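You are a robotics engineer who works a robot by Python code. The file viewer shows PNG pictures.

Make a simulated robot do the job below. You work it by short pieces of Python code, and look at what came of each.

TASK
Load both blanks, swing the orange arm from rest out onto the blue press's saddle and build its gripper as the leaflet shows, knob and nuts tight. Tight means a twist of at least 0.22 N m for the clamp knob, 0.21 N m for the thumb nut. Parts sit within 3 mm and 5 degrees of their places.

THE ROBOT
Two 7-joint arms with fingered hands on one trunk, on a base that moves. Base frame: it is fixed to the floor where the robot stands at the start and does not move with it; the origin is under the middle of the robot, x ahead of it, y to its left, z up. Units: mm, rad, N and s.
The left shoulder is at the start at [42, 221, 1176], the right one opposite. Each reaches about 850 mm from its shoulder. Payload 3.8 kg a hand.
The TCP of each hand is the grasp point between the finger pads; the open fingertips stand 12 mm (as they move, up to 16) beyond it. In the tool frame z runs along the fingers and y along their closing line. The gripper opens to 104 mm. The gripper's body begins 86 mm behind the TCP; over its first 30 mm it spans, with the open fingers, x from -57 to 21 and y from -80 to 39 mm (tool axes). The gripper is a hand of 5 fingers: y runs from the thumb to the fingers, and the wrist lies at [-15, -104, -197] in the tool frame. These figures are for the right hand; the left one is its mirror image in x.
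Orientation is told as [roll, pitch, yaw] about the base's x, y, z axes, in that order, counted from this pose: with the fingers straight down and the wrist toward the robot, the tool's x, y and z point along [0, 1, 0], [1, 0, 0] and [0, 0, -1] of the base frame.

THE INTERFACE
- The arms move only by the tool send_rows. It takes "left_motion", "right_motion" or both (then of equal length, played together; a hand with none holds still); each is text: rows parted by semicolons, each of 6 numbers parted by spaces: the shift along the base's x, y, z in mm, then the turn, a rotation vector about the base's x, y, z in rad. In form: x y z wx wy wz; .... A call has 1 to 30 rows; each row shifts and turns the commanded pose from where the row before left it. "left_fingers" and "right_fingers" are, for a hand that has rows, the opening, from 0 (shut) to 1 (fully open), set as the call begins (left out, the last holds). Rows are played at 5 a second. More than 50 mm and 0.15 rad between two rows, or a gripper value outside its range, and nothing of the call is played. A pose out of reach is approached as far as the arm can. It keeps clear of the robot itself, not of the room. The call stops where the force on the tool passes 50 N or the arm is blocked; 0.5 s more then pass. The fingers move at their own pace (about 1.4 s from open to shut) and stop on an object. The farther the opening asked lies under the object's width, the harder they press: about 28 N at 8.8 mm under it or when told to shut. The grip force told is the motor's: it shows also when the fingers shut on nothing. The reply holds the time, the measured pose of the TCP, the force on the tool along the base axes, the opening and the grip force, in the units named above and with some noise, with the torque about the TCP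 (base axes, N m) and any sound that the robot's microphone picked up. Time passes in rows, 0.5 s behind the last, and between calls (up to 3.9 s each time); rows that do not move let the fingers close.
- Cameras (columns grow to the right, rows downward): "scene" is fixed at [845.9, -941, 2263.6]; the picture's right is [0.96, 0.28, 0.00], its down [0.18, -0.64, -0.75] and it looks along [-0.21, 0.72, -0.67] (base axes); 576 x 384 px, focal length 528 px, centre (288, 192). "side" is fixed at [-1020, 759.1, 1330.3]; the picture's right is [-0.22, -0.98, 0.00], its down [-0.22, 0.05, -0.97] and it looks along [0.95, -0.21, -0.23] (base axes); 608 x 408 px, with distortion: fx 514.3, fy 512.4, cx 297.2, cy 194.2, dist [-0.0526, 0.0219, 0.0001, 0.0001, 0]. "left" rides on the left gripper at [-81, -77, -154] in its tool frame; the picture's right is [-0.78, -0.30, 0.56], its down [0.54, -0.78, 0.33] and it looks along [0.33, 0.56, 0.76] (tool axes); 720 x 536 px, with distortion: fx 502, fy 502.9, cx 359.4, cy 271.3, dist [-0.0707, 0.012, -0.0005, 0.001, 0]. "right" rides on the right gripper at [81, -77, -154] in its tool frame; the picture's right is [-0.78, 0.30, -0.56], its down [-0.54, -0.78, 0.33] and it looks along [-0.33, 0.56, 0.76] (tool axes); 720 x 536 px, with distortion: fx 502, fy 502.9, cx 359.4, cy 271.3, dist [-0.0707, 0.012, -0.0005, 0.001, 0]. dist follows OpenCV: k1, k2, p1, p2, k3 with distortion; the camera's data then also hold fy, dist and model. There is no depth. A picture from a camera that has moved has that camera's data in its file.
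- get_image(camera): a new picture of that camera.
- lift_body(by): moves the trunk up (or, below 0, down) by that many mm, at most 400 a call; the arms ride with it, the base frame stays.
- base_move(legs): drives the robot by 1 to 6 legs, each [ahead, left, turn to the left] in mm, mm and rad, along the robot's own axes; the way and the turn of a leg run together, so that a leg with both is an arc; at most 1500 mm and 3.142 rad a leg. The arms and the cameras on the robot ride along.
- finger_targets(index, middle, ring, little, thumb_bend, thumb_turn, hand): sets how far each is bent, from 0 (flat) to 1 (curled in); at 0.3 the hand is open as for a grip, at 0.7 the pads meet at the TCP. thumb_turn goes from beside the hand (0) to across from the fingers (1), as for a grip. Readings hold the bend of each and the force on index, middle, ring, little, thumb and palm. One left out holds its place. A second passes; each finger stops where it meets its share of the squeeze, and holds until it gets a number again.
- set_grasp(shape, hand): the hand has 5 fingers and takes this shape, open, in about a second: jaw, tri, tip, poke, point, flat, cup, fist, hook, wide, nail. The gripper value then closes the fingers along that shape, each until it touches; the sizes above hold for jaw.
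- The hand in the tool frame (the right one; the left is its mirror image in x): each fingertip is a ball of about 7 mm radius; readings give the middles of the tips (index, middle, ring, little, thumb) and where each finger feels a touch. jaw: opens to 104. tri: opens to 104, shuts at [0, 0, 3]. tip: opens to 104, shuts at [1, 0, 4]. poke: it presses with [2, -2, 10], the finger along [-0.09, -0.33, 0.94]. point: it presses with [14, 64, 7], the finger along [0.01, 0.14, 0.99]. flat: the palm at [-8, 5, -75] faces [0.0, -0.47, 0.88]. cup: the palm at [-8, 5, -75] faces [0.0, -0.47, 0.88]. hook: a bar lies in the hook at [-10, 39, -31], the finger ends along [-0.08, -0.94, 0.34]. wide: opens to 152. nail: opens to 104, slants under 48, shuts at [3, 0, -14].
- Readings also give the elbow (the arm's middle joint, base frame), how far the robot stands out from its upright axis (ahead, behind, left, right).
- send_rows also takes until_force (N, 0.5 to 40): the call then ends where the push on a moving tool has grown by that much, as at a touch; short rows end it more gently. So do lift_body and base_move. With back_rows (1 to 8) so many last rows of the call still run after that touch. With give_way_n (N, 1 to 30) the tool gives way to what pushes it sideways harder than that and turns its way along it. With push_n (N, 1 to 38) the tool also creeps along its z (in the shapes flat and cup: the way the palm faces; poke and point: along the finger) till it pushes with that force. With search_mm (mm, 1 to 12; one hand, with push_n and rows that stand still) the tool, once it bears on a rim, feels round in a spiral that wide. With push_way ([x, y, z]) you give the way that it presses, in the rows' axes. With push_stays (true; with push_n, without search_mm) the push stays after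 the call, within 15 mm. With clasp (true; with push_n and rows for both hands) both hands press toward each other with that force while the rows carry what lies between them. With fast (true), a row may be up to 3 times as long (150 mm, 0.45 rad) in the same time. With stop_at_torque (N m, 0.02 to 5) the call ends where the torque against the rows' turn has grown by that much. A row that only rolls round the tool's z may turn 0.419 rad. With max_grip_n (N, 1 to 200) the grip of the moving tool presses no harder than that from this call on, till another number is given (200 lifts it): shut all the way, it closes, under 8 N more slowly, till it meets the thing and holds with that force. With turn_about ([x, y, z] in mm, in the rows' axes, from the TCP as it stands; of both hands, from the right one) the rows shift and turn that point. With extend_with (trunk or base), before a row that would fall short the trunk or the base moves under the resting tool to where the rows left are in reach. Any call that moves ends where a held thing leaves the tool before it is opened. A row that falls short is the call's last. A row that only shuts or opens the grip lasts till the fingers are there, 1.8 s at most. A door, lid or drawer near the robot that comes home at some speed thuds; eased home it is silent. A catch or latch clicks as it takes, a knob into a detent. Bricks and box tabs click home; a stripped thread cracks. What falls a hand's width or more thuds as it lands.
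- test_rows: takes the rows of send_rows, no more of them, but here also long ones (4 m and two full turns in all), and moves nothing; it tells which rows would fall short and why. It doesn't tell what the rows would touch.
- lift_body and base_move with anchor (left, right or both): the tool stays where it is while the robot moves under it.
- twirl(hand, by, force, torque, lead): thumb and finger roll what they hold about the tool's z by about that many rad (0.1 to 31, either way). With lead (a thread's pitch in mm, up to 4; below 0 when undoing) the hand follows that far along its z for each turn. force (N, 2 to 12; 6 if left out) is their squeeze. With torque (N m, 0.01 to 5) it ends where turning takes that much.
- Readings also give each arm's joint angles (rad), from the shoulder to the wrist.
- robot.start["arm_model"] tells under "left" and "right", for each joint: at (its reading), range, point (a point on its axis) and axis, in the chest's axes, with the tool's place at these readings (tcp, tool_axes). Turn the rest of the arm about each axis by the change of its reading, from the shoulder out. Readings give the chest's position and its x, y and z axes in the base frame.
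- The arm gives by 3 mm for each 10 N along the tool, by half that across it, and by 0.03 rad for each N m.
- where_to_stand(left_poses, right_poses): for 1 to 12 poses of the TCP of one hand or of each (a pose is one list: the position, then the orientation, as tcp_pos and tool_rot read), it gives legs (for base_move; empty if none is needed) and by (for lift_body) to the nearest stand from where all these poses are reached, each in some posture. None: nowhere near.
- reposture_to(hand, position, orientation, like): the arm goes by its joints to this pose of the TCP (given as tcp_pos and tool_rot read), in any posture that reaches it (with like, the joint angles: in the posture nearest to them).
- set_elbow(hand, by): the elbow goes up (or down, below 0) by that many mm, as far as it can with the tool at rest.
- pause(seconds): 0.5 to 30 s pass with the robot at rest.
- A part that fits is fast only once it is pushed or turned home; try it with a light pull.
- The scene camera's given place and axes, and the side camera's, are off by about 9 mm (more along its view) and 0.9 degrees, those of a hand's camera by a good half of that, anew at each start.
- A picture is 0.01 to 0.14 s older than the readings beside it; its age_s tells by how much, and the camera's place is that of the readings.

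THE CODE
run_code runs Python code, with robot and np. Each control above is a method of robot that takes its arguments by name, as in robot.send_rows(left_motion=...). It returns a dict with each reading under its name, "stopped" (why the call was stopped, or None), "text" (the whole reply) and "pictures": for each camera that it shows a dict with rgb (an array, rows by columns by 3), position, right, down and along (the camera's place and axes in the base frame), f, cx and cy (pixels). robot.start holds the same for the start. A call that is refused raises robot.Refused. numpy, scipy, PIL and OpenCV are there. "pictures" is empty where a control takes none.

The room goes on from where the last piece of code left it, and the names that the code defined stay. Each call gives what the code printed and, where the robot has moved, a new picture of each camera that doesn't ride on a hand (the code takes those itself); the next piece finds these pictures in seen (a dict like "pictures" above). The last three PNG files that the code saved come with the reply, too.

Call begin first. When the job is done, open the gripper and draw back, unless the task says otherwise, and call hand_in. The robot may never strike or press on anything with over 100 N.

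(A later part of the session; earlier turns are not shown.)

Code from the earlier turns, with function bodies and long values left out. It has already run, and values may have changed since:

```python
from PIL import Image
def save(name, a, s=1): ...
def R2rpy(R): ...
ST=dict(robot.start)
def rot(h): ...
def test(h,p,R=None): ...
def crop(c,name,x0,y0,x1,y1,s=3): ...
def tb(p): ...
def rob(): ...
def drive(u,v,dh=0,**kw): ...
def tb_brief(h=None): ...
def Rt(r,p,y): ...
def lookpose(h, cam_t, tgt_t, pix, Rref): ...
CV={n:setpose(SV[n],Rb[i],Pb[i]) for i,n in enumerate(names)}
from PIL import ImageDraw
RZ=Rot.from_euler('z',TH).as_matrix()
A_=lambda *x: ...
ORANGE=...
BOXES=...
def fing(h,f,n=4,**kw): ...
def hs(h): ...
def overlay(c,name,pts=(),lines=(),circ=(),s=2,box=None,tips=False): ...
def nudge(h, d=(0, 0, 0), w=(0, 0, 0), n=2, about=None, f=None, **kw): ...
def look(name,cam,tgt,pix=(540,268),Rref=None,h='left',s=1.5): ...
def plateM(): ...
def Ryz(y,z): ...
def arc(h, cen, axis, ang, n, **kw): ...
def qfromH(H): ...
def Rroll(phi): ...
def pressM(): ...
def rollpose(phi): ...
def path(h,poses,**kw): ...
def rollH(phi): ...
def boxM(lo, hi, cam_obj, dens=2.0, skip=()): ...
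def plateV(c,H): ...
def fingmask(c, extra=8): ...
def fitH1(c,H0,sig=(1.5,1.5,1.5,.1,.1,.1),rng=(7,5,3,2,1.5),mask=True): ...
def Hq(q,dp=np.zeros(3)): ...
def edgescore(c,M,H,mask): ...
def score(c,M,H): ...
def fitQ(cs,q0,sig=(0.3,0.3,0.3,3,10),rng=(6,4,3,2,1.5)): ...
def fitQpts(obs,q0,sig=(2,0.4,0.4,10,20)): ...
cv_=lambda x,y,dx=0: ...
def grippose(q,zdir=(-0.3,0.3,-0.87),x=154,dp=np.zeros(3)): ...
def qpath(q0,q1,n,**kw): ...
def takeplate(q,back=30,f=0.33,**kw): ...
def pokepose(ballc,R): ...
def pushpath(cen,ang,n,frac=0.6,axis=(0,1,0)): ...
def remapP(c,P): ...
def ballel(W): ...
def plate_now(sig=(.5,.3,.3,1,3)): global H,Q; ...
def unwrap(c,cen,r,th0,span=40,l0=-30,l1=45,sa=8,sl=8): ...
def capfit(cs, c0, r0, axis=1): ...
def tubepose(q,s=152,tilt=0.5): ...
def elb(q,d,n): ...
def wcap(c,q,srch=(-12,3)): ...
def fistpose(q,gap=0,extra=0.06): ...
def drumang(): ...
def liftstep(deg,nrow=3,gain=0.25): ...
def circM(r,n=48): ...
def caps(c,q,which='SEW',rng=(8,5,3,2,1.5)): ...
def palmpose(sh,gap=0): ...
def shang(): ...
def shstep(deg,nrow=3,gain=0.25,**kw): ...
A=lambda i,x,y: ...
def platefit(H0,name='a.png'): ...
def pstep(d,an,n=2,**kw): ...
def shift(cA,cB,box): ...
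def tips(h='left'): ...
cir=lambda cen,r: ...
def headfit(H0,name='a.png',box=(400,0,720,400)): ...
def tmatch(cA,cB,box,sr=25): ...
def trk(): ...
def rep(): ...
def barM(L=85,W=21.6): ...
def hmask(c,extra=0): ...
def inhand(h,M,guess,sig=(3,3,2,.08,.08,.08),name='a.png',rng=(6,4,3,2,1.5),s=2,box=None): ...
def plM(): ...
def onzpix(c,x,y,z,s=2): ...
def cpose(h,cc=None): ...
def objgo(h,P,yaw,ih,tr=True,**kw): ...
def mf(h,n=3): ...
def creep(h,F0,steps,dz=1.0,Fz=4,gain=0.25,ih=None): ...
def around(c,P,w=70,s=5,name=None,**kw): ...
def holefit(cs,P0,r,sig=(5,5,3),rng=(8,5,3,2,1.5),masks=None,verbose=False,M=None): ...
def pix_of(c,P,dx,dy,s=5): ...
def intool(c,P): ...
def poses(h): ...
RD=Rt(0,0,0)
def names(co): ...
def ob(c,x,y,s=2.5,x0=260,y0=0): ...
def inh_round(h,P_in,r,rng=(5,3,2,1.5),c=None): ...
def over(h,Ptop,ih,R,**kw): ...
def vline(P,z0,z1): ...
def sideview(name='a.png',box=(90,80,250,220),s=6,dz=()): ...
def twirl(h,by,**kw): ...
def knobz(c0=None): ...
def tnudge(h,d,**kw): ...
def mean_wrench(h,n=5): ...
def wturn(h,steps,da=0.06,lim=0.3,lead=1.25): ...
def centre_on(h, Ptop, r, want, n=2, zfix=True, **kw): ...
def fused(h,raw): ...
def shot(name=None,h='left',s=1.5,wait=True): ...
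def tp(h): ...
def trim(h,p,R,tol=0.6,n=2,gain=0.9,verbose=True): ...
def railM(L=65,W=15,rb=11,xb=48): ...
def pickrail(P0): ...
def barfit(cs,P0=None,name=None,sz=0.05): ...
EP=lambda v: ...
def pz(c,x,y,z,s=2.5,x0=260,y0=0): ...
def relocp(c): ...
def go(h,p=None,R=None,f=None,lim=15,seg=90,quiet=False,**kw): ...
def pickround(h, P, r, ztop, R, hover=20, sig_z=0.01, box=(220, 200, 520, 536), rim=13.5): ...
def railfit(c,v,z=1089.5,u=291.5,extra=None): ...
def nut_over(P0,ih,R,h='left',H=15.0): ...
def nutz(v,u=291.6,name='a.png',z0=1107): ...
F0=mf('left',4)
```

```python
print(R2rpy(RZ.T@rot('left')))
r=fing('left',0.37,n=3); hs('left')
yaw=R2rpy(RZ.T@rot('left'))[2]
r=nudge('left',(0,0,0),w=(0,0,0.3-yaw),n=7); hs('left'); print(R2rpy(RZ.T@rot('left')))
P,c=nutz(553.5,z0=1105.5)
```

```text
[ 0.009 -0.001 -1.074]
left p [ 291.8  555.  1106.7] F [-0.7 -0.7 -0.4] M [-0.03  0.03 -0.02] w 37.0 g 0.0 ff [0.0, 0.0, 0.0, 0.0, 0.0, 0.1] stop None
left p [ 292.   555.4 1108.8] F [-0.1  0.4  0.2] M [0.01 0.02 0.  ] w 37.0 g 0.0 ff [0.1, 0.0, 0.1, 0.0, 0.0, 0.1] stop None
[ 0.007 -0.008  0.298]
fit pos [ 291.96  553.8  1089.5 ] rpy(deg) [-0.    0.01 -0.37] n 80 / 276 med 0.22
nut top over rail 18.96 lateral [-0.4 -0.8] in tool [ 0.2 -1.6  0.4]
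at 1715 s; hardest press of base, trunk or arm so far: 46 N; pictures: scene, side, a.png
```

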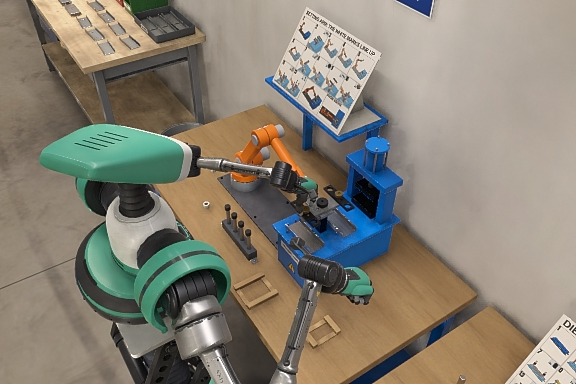

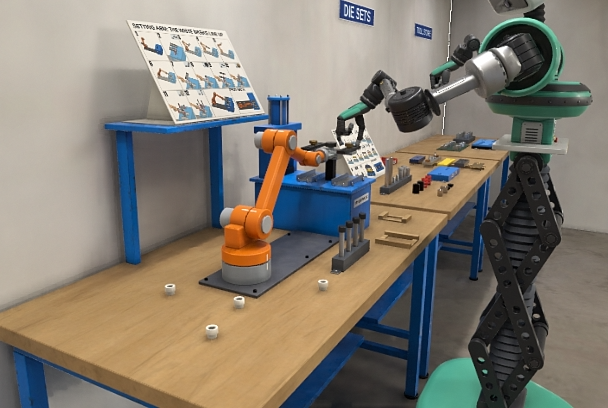

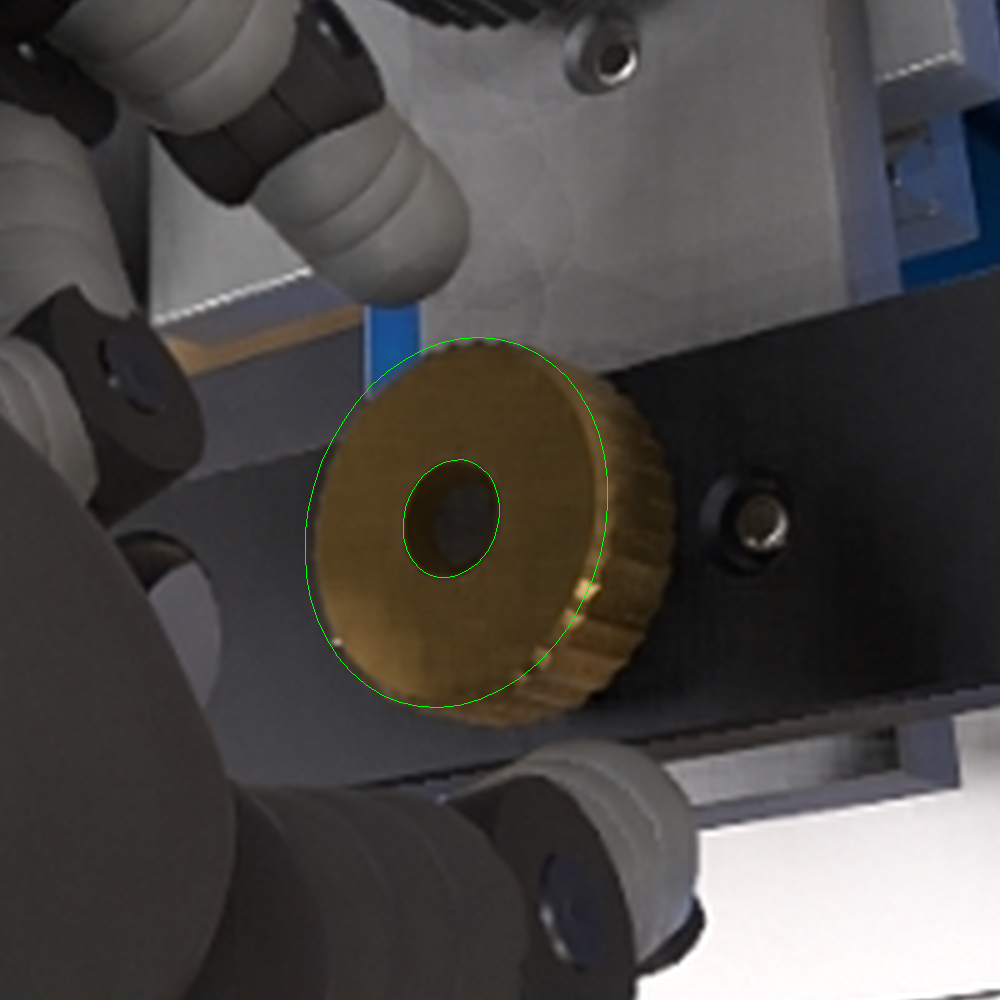

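```python
c=shot(); P=holefit([c],(291,553.6,1105.7),4.3,sig=(6,6,.01),rng=(7,4,2,1.5)); it=intool(c,P); print(P.round(1),it.round(1))
overlay(c,'a.png',circ=[(P,13.5),(P,4.3)],s=5,box=(260,260,460,460))
d=it-A_(0.2,-0.3,-1.2); print(d)
assert np.abs(d).max()<6
tnudge('left',d); fing('left',None,n=2)
c=shot(); P=holefit([c],P,4.3,sig=(6,6,.01),rng=(7,4,2,1.5)); it=intool(c,P); print(P.round(1),it.round(1)); hs('left')
overlay(c,'b.png',circ=[(P,13.5),(P,4.3)],s=5,box=(260,260,460,460))
```

```text
[ 289.4  553.8 1105.7] [ 1.8 -0.1  3.2]
[1.58  0.219 4.434]
[ 289.9  553.1 1105.7] [ 0.1  0.5 -1.8]
left p [ 290.2  553.4 1103.6] F [ 0.3 -0.4 -0.9] M [-0.01  0.01  0.02] w 37.0 g 0.0 ff [0.0, 0.1, 0.0, 0.1, 0.0, 0.0] stop None
at 1717 s; hardest press of base, trunk or arm so far: 46 N; pictures: scene, side, a.png, b.png
```

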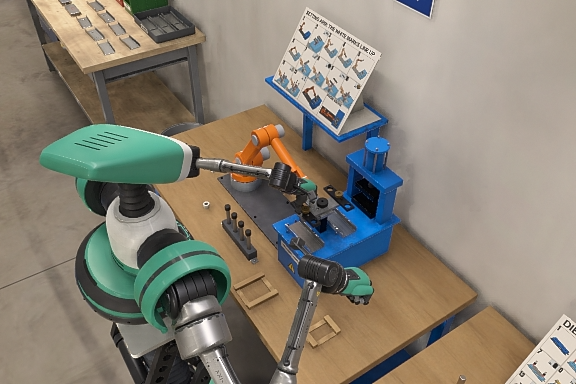

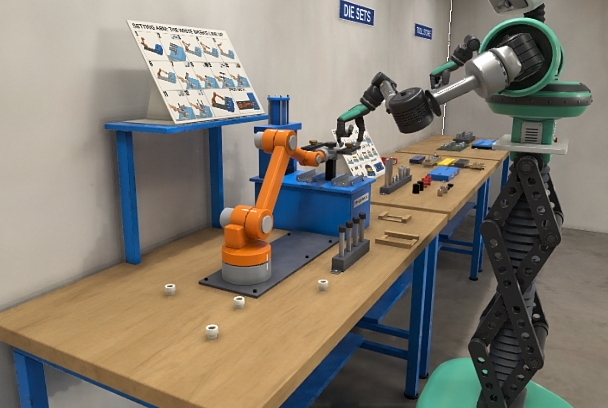

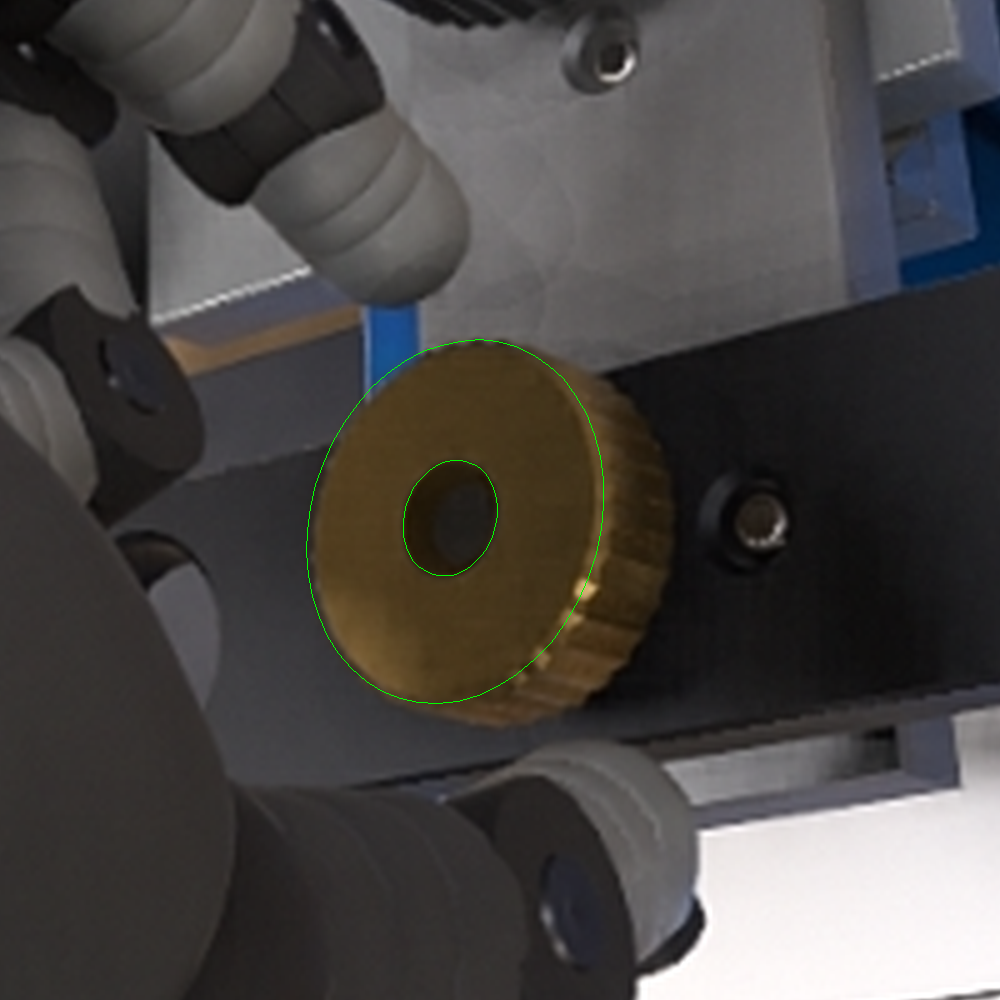

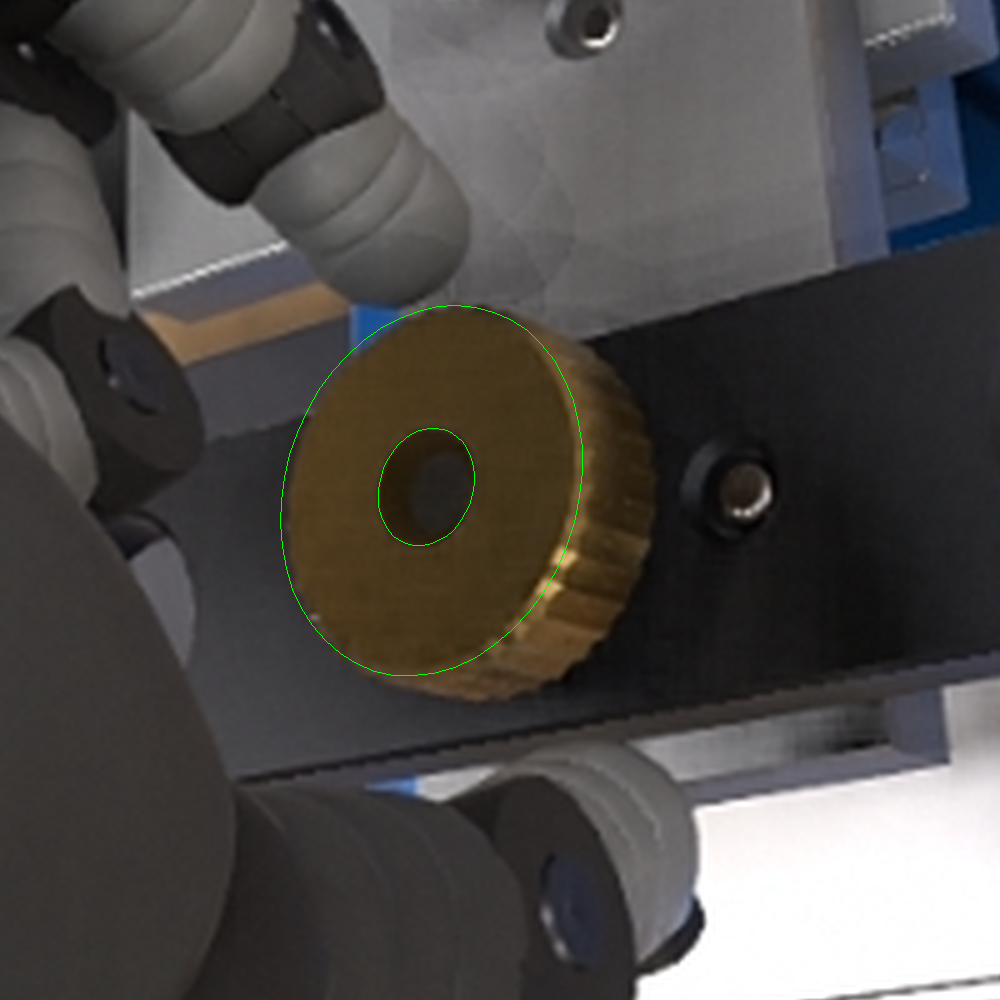

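```python
F0,M0=mean_wrench('left',4); print(F0.round(1),M0.round(3))
fing('left',0.0,n=5,max_grip_n=8); hs('left'); fing('left',0.0,n=4,max_grip_n=200); hs('left')
print(tb(ST['left_mean force']).round(1))
wturn('left',14,lim=0.31); print(mean_wrench('left',6))
```

```text
[0.1 0.  0.4] [-0.016 -0.001 -0.012]
left p [ 290.1  553.7 1103.4] F [ 0.3 -0.2 -0.2] M [ 0.01 -0.02  0.03] w 19.9 g 7.9 ff [7.5, 0.1, 0.0, 0.1, 7.9, 0.1] stop None
left p [ 290.1  553.5 1103.3] F [ 0.  -0.8  0.4] M [0.02 0.01 0.04] w 17.0 g 28.0 ff [25.9, 0.1, 0.0, 0.0, 26.9, 0.0] stop None
[-0.3 -0.9  0. ]
0.06 Mz 0.10 F [-1.1 -1.1 -0.4] [26.0, 0.1, 0.0, 0.1, 27.4, 0.0] [[-0.2, 17.3, 3.9], [-1.4, -17.8, 3.1]] None []
0.12 Mz 0.14 F [-2.3 -2.9  0. ] [25.9, 0.0, 0.1, 0.0, 27.6, 0.1] [[-0.2, 17.3, 3.9], [-3.1, -18.0, 2.3]] None []
0.18 Mz 0.18 F [-2.8 -1.8  0.3] [27.2, 0.0, 0.1, 0.0, 27.7, 0.1] [[-0.2, 17.3, 3.9], [-3.1, -18.0, 2.3]] None []
0.24 Mz 0.22 F [-1.8 -0.2  0. ] [28.9, 0.1, 0.1, 0.0, 27.7, 0.0] [[-0.2, 17.3, 3.9], [-2.1, -18.4, 2.4]] None []
0.30 Mz 0.22 F [-1.   0.2  0. ] [28.9, 0.0, 0.0, 0.1, 28.8, 0.0] [[-0.2, 17.3, 3.9], [-2.1, -18.4, 2.4]] None []
0.36 Mz 0.27 F [-0.6  0.2 -0. ] [29.0, 0.0, 0.0, 0.0, 28.8, 0.0] [[-0.2, 17.3, 3.9], [-2.1, -18.4, 2.4]] None []
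0.42 Mz 0.23 F [ 0.1 -0.4 -0.3] [28.5, 0.1, 0.0, 0.0, 29.1, 0.0] [[-0.2, 17.3, 3.9], [-0.9, -18.3, 2.8]] None []
0.48 Mz 0.25 F [-0.6 -0.9  0.2] [28.9, 0.1, 0.1, 0.1, 29.2, 0.1] [[-0.2, 17.3, 3.9], [-0.9, -18.3, 2.8]] None []
0.54 Mz 0.26 F [1.  0.1 0.4] [28.9, 0.2, 0.0, 0.0, 29.2, 0.1] [[-0.2, 17.3, 3.9], [-0.9, -18.3, 2.8]] None []
0.60 Mz 0.33 F [ 0.6 -0.4  0.6] [29.3, 0.0, 0.1, 0.0, 29.3, 0.0] [[-0.2, 17.3, 3.9], [-0.9, -18.3, 2.8]] None []
(array([-0.092, -0.655,  0.817]), array([0.034, 0.009, 0.31 ]))
at 1731 s; hardest press of base, trunk or arm so far: 46 N; pictures: scene, side
```

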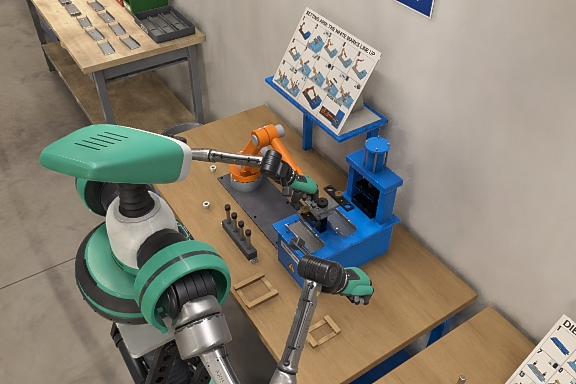

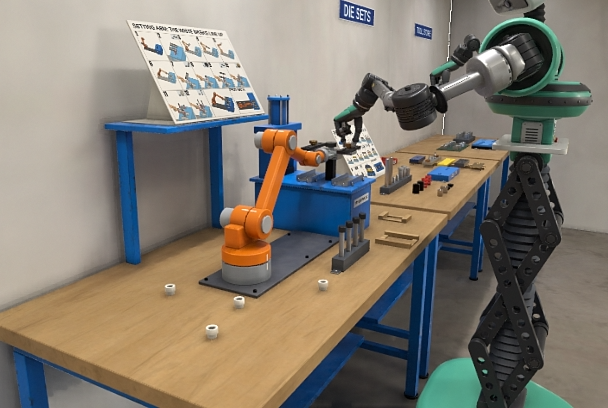

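```python
r=nudge('left',(0,0,0),w=(0,0,0.12),n=3); print(mean_wrench('left',3))
r=fing('left',0.34,n=5); hs('left')
r=nudge('left',(0,0,60),n=6); hs('left'); assert not r['stopped']
go('left',(291.5,540,1170),RD,step=15)
c=shot(); save('a.png',c['rgb'],1.5)
for v in (553.5,686):
    po=railfit(c,v,extra=(A_(291.5,v,1103),45))
print(BOXES, ORANGE)
```

```text
(array([2.278, 0.481, 0.1  ]), array([ 0.049, -0.015,  0.237]))
left p [ 289.9  553.6 1103.9] F [ 0.  -0.4  0.1] M [0.   0.03 0.01] w 35.2 g 0.1 ff [0.0, 0.0, 0.0, 0.1, 0.1, 0.0] stop None
left p [ 288.8  555.  1164.2] F [-0.4  0.2  0.5] M [ 0.03 -0.02  0.03] w 35.2 g 0.0 ff [0.0, 0.0, 0.0, 0.0, 0.0, 0.0] stop None
left at [ 291.2  539.3 1169.3] err 1.0 0.005 clear (217, 'wrist-orange4') elb [   2.  274. 1271.] q [1.093, 0.613, -1.059, 1.901, 0.682, -1.578, 1.04]
fit pos [ 290.7   553.18 1089.49] rpy(deg) [-0.03 -0.   -0.51] n 123 / 276 med 0.44
fit pos [ 291.21  684.86 1089.5 ] rpy(deg) [ 0.03 -0.01  0.79] n 99 / 276 med 0.30
[((183, 495, 800), (403, 885, 973)), ((272, 588, 973), (313, 655, 1069)), ((190, 790, 973), (400, 885, 1270)), ((-330, 755, 1190), (165, 1000, 1220)), ((-900, 303, 700), (720, 1000, 800)), ((-50, 400, 800), (195, 450, 935))] [(array([-222. ,  619.6,  800. ]), array([-222. ,  619.6,  950. ]), 85), (array([-192. ,  601.6,  950.2]), array([ -54.456,  601.6  , 1146.633]), 35), (array([ -54.456,  579.6  , 1146.633]), array([ -54.456,  679.6  , 1146.633]), 36), (array([ -54.456,  637.6  , 1146.633]), array([ 151.994,  629.6  , 1071.491]), 26), (array([ 151.994,  619.6  , 1071.491]), array([ 311.994,  619.6  , 1071.491]), 27)]
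at 1737 s; hardest press of base, trunk or arm so far: 46 N; pictures: scene, side, a.png
```

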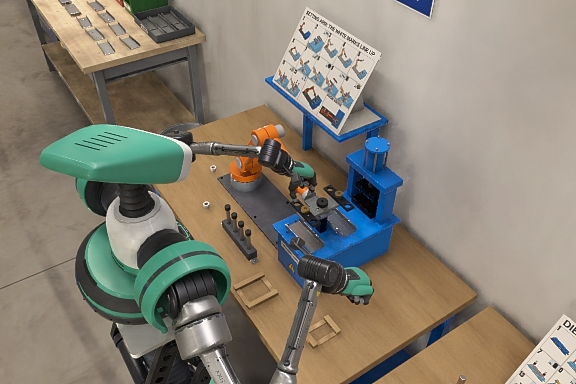

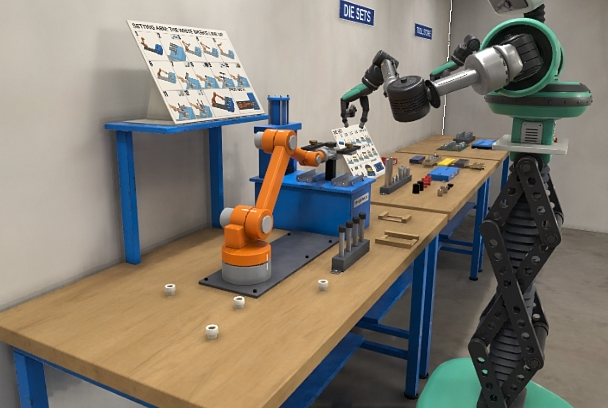

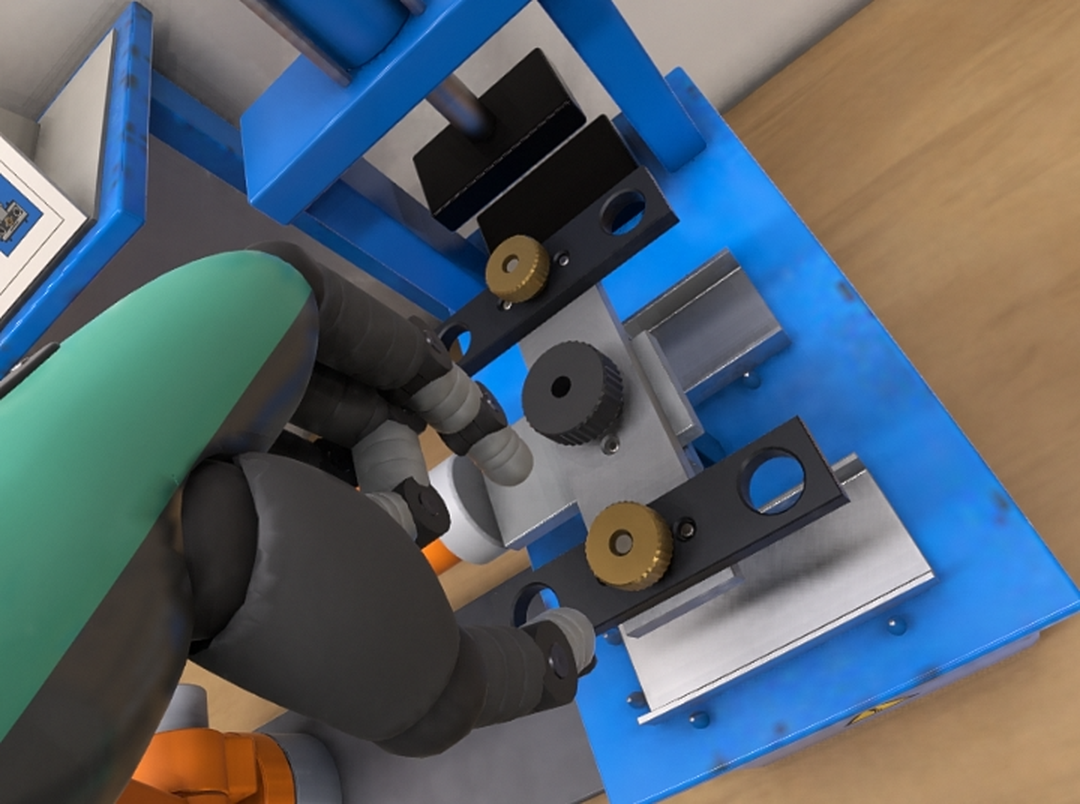

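```python
import os
ks=['v2','v3','c0','c1','c2','c3','a','b','w1','w2','v1','w3','o1','o2','o3','o4']
sheet=Image.new('RGB',(1440,1072))
for i,k in enumerate(ks):
    im=Image.fromarray(CV[k]['rgb']).resize((360,268)); ImageDraw.Draw(im).text((5,5),k,fill=(255,0,0)); sheet.paste(im,(i%4*360,i//4*268))
sheet.save('a.png'); print(os.listdir('pics')[:10], len(os.listdir('pics')))
```

```text
['1658_left.png', '001_scene.png', '1906_left.json', '1095_right.json', '1108_right.json', '909_right.json', '595_side.png', '507_left.png', '1355_scene.json', '374_scene.json'] 1460
at 1737 s; hardest press of base, trunk or arm so far: 46 N; pictures: a.png
```

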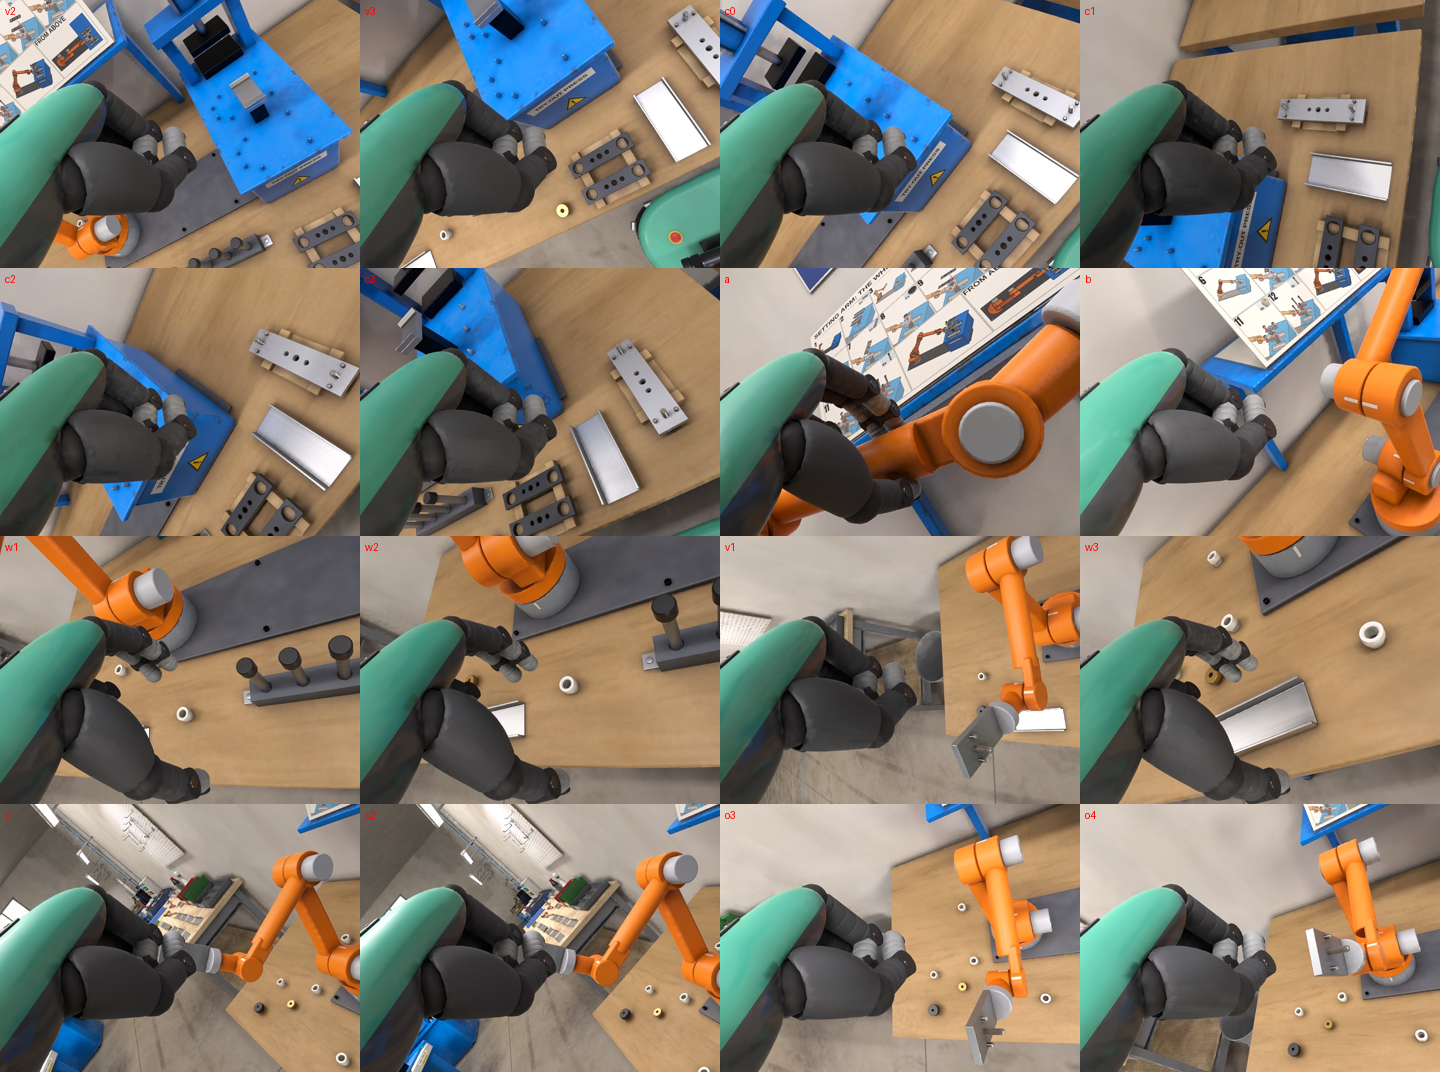

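```python
print(rob())
go('left',(270,500,1240),RD,step=25); go('left',(128,453,1240),RD,step=30)
drive(368,10); r=drive(-60,10); tb_brief('left'); tb_brief('right')
c=look('lf',(-150,560,1400),(-130,830,1300),(500,200),Rt(0,-0.9,0)) if False else None
```

```text
(array([367.722,  32.871]), np.float64(-0.0003386688512243552))
left at [ 270.7  497.4 1239.4] err 2.8 0.003 clear (232, 'elbow-orange2') elb [ -16.  275. 1296.] q [1.161, 0.679, -0.941, 2.063, 0.822, -1.759, 1.045]
left at [ 126.8  452.5 1240.5] err 1.4 0.003 clear (272, 'wrist-orange2') elb [-123.  143. 1335.] q [0.934, 1.267, -0.681, 2.286, 1.101, -1.491, 0.878]
drive (array([371.478,  10.285]), np.float64(0.0006613311487756457)) None
drive (array([-54.476,   8.652]), np.float64(0.009661331148775654)) None
left p [-299.247  427.083 1240.9  ] F [-0.545  0.321  1.   ] M [-0.007  0.008  0.01 ] w 35.2 g 0.0 elb [-551.     115.163 1330.7  ] q [0.935, 1.264, -0.682, 2.285, 1.101, -1.494, 0.878] stop None
right p [ 293.26   348.463 1248.   ] F [ 0.545 -0.321 -0.8  ] M [ 0.014 -0.001  0.01 ] w 0.0 g 0.0 elb [ 433.068   14.325 1244.9  ] q [-0.241, 1.049, 0.721, 2.438, 1.187, -1.67, 0.463] stop None
at 1745 s; hardest press of base, trunk or arm so far: 46 N; pictures: scene, side
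```

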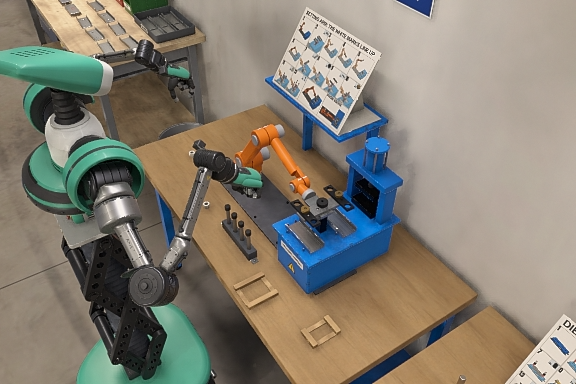

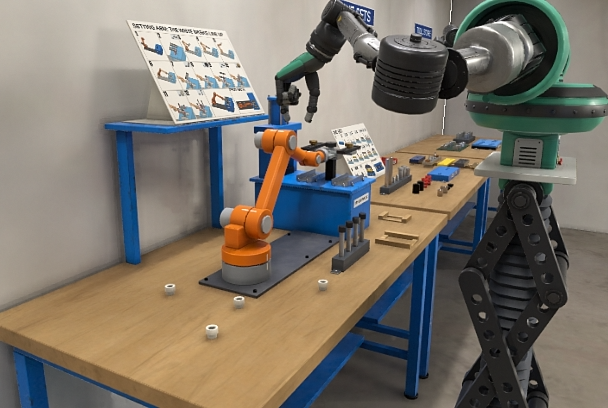

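```python
for cam in [(-200,560,1400),(-200,520,1400),(-220,500,1420)]:
  for pix in [(520,200),(450,130)]:
    p,R=lookpose('left',cam,(-190,790,1270),pix,Rt(0,-0.6,0)); print(cam,pix,tb(p).round(),R2rpy(RZ.T@R),test('left',p,R).split('\n')[0][:120])
print(R2rpy(RZ.T@Rt(0,-0.6,0)), tb(Rt(0,-0.6,0)[:,2]))
```

```text
(-200, 560, 1400) (520, 200) [-273.  703. 1298.] [-0.024 -0.486 -0.03 ] every row is in reach
(-200, 560, 1400) (450, 130) [-268.  684. 1273.] [-0.041 -0.303 -0.056] every row is in reach
(-200, 520, 1400) (520, 200) [-274.  669. 1308.] [-0.021 -0.552 -0.027] every row is in reach
(-200, 520, 1400) (450, 130) [-269.  652. 1282.] [-0.035 -0.369 -0.054] every row is in reach
(-220, 500, 1420) (520, 200) [-283.  650. 1322.] [-0.05  -0.525 -0.066] every row is in reach
(-220, 500, 1420) (450, 130) [-279.  632. 1297.] [-0.058 -0.342 -0.101] every row is in reach
[-0.  -0.6  0. ] [-0.     0.565 -0.825]
at 1745 s; hardest press of base, trunk or arm so far: 46 N; pictures: scene, side
```

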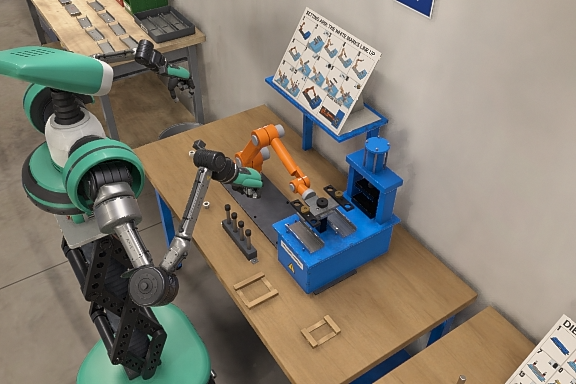

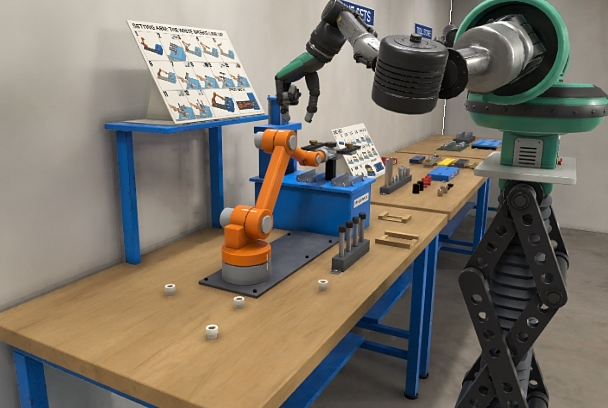

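```python
c=look('lf',(-200,520,1400),(-190,790,1270),(520,200),Rt(0,-0.6,0),s=0)
save('a.png',c['rgb'],2)
```

```text
lf tcp [-274.  669. 1308.] [-0.021 -0.552 -0.027]
left at [-271.8  666.7 1310.2] err 3.9 0.005 clear (239, 'cam-orange2') elb [-467.  224. 1295.] q [1.096, 0.777, -0.796, 1.674, 0.543, -1.023, 0.705]
at 1749 s; hardest press of base, trunk or arm so far: 46 N; pictures: scene, side, a.png
```

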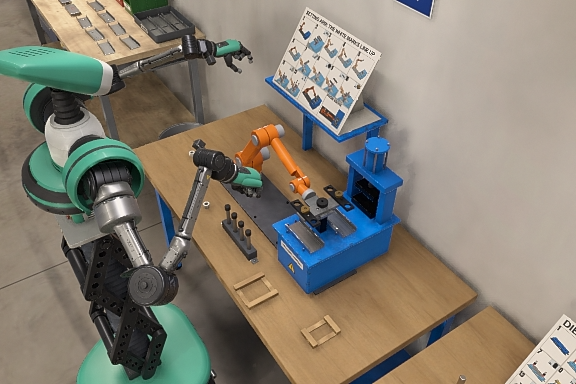

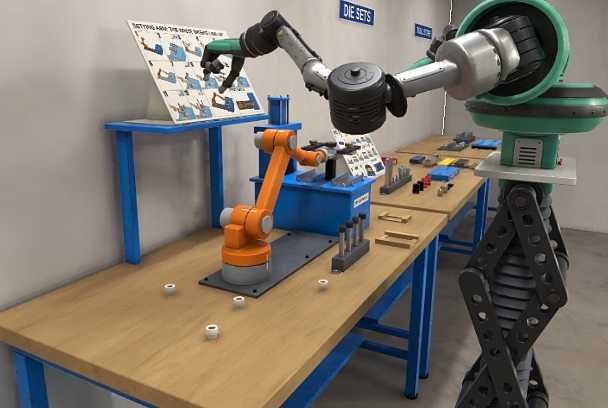

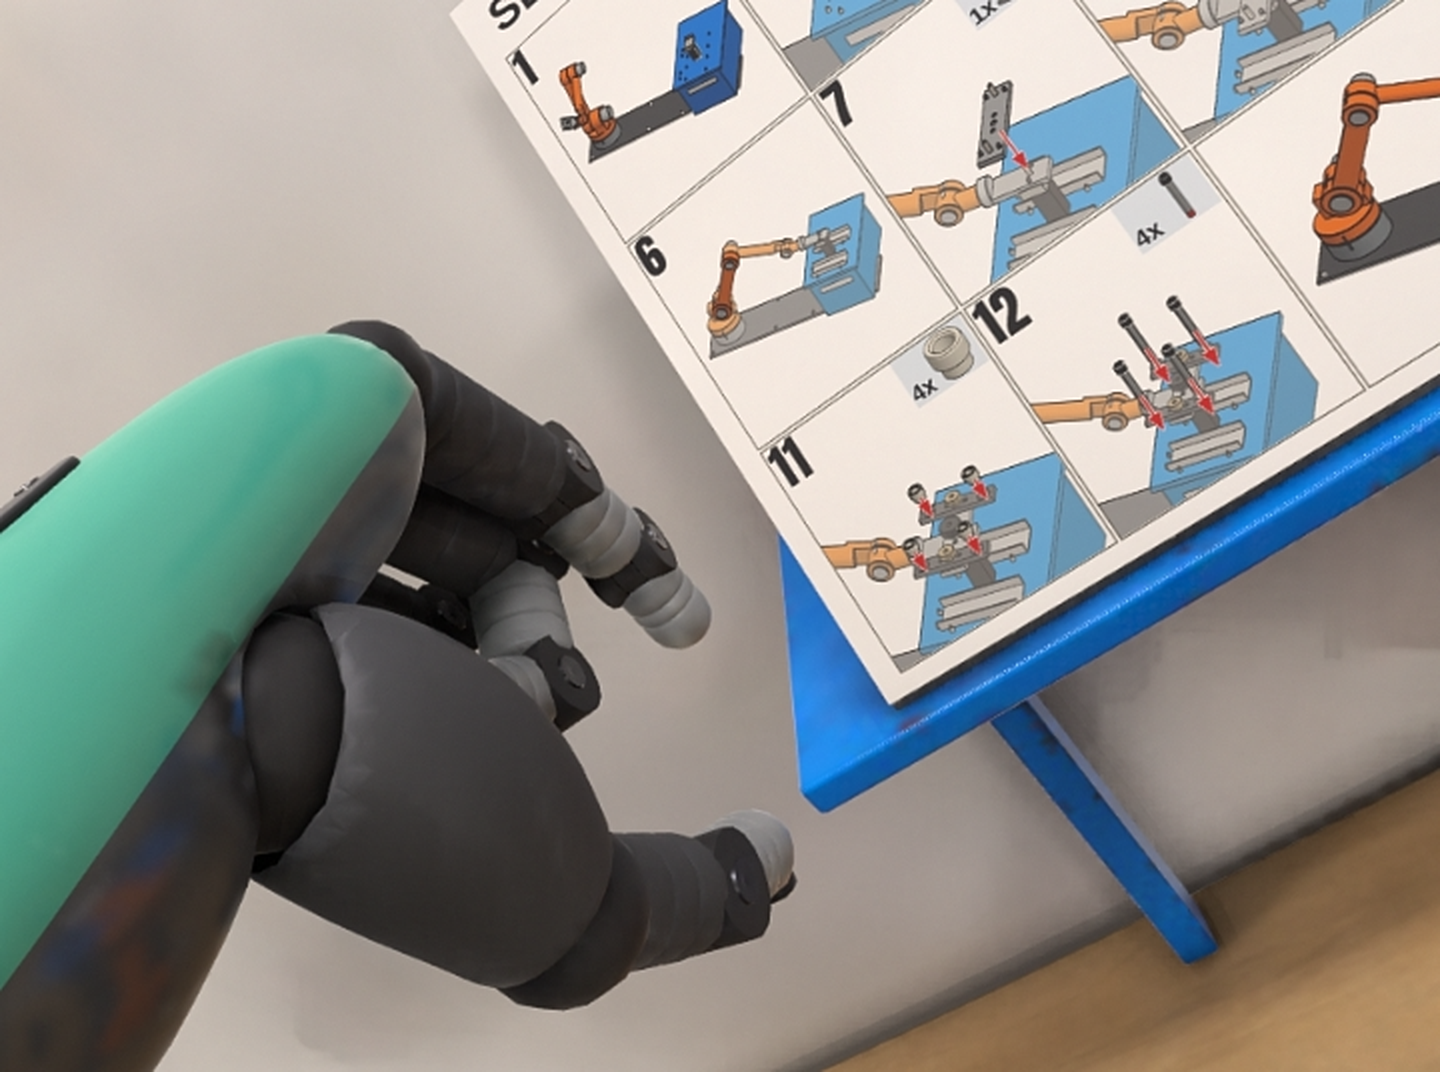

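```python
a=crop(c['rgb'],(380,60,700,360),4) if False else None
Image.fromarray(c['rgb']).crop((380,60,700,360)).resize((1280,1200),Image.LANCZOS).save('b.png')
c=look('lf2',(-40,540,1420),(0,790,1280),(500,200),Rt(0,-0.6,0),s=0)
save('a.png',c['rgb'],2)
go('left',(-230,450,1290),RD,step=30)
```

```text
lf2 tcp [ -90.  689. 1312.] [-0.091 -0.474 -0.117]
left at [ -90.7  687.8 1312.5] err 1.3 0.002 clear (196, 'wrist-orange2') elb [-351.  293. 1304.] q [1.253, 0.337, -0.908, 1.393, 0.48, -1.1, 0.738]
left at [-230.4  449.7 1288.3] err 1.8 0.006 clear (312, 'cam-orange2') elb [-484.  212. 1304.] q [1.091, 0.848, -0.681, 2.161, 0.97, -1.826, 0.899]
at 1757 s; hardest press of base, trunk or arm so far: 46 N; pictures: scene, side, b.png, a.png
```

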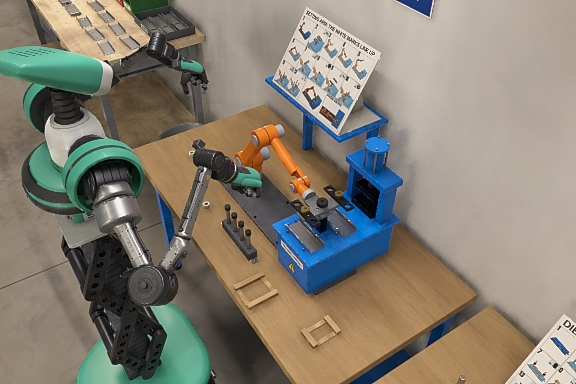

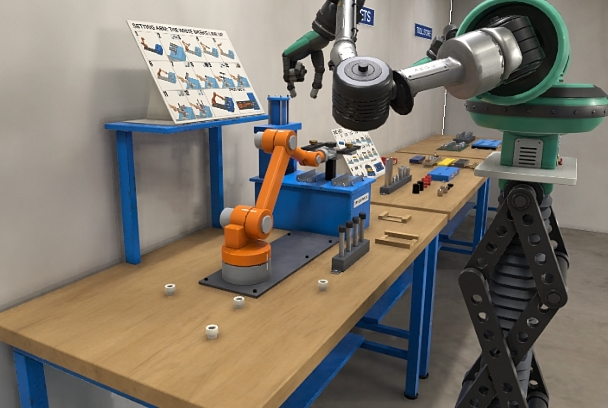

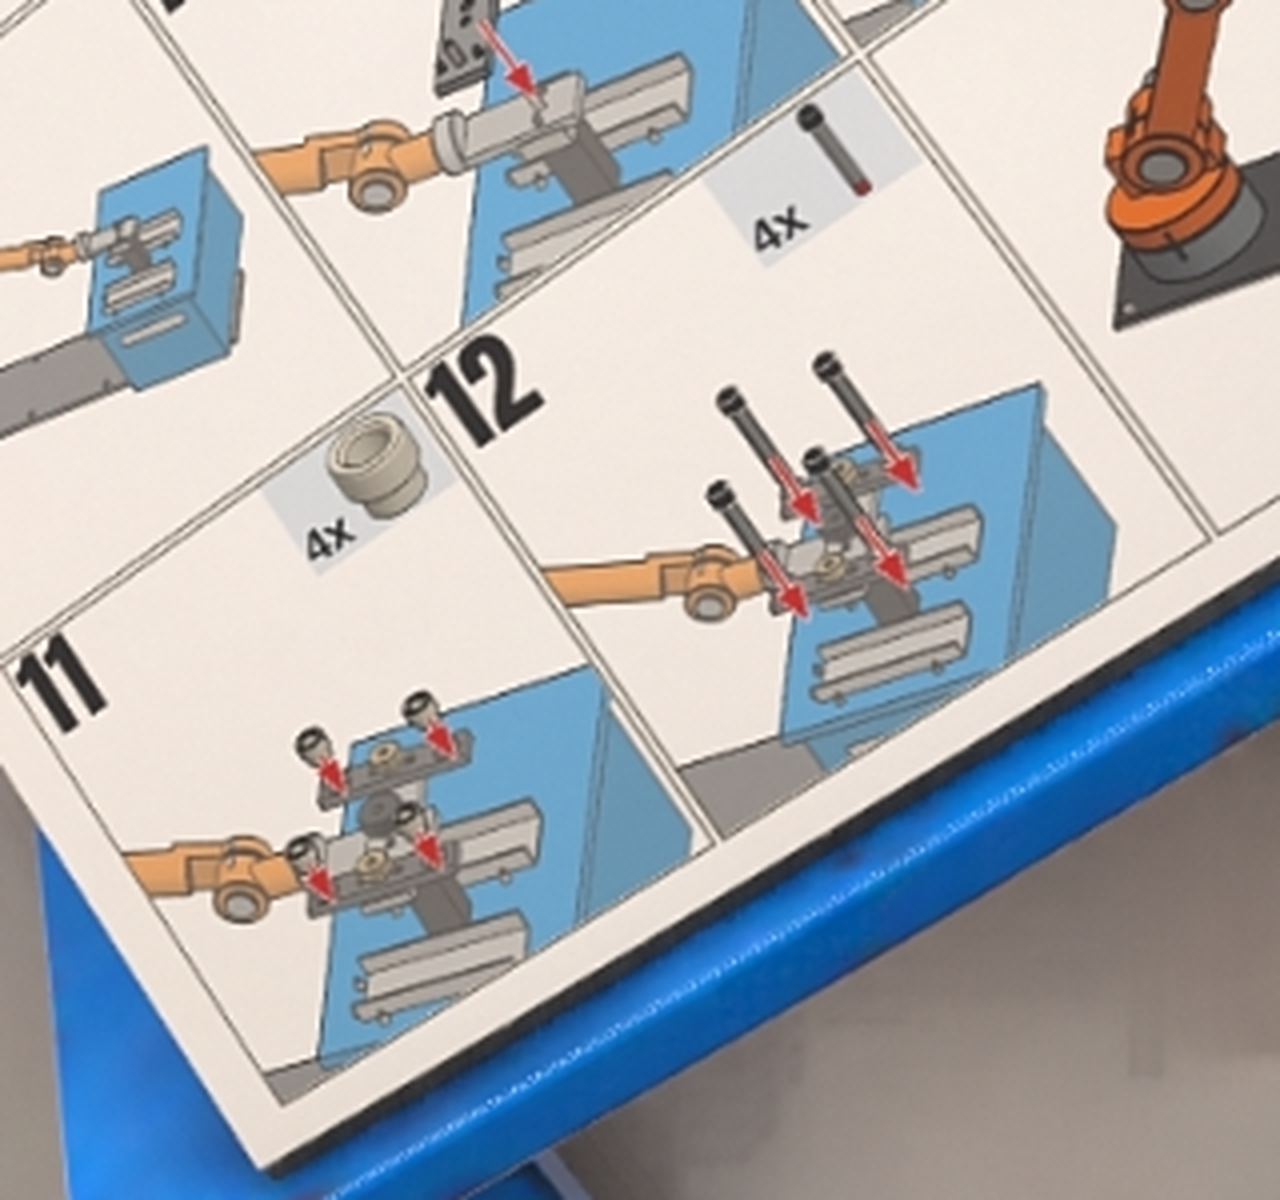

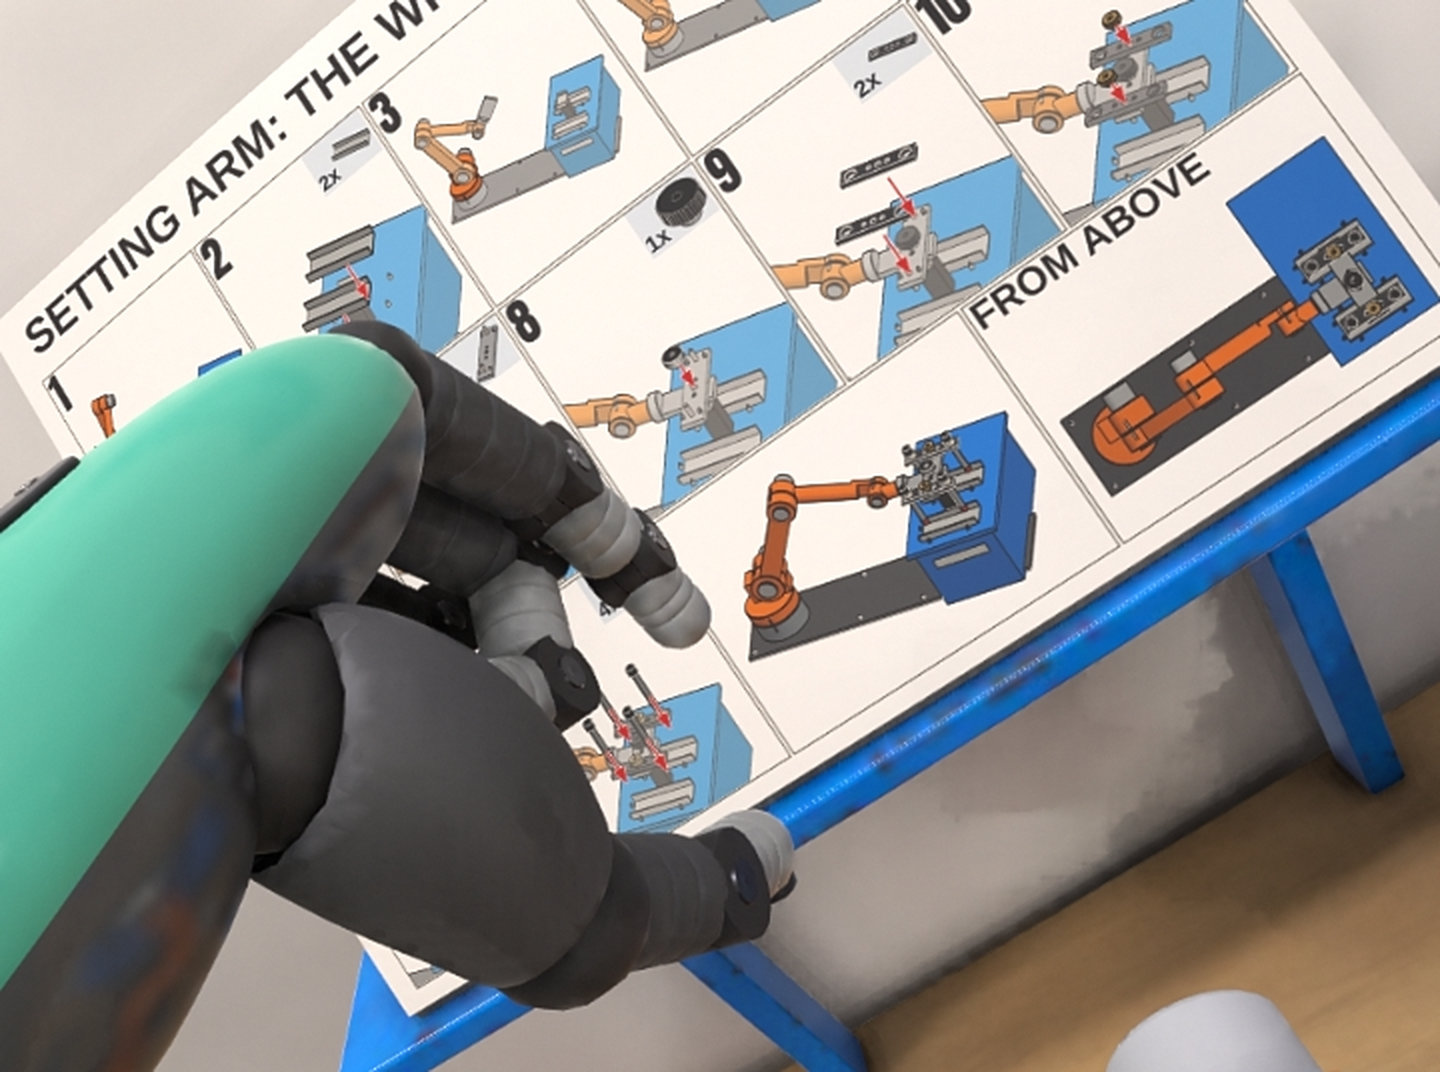

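```python
fing('left',0.42,n=3)
go('left',(-190,420,1050),RD,step=30)
go('left',(-200,400,900),RD,step=25); c1=shot('b1',s=1.5)
go('left',(-180.5,416.5,860),RD,step=15); c2=shot()
B=A_(-180.5,416.5,819)
a1=around(c1,B,70,5,circ=[(B,12.25)]); a2=around(c2,B,70,5,circ=[(B,12.25)]); save('a.png',np.hstack([a1,a2]))
```

```text
left at [-187.8  419.2 1048.8] err 2.6 0.004 clear (188, 'cam-orange2') elb [-488.  148. 1225.] q [0.628, 0.897, -1.018, 2.215, 0.419, -1.4, 1.131]
left at [-200.7  400.2  898.3] err 1.9 0.006 clear (132, 'cam-box5') elb [-474.  112. 1189.] q [0.421, 0.85, -1.159, 1.946, 0.103, -1.068, 1.251]
left at [-179.7  418.9  862.6] err 3.6 0.003 clear (86, 'cam-box5') elb [-444.  126. 1165.] q [0.424, 0.71, -1.18, 1.763, 0.044, -1.019, 1.248]
at 1765 s; hardest press of base, trunk or arm so far: 46 N; pictures: scene, side, b1.png, a.png
```

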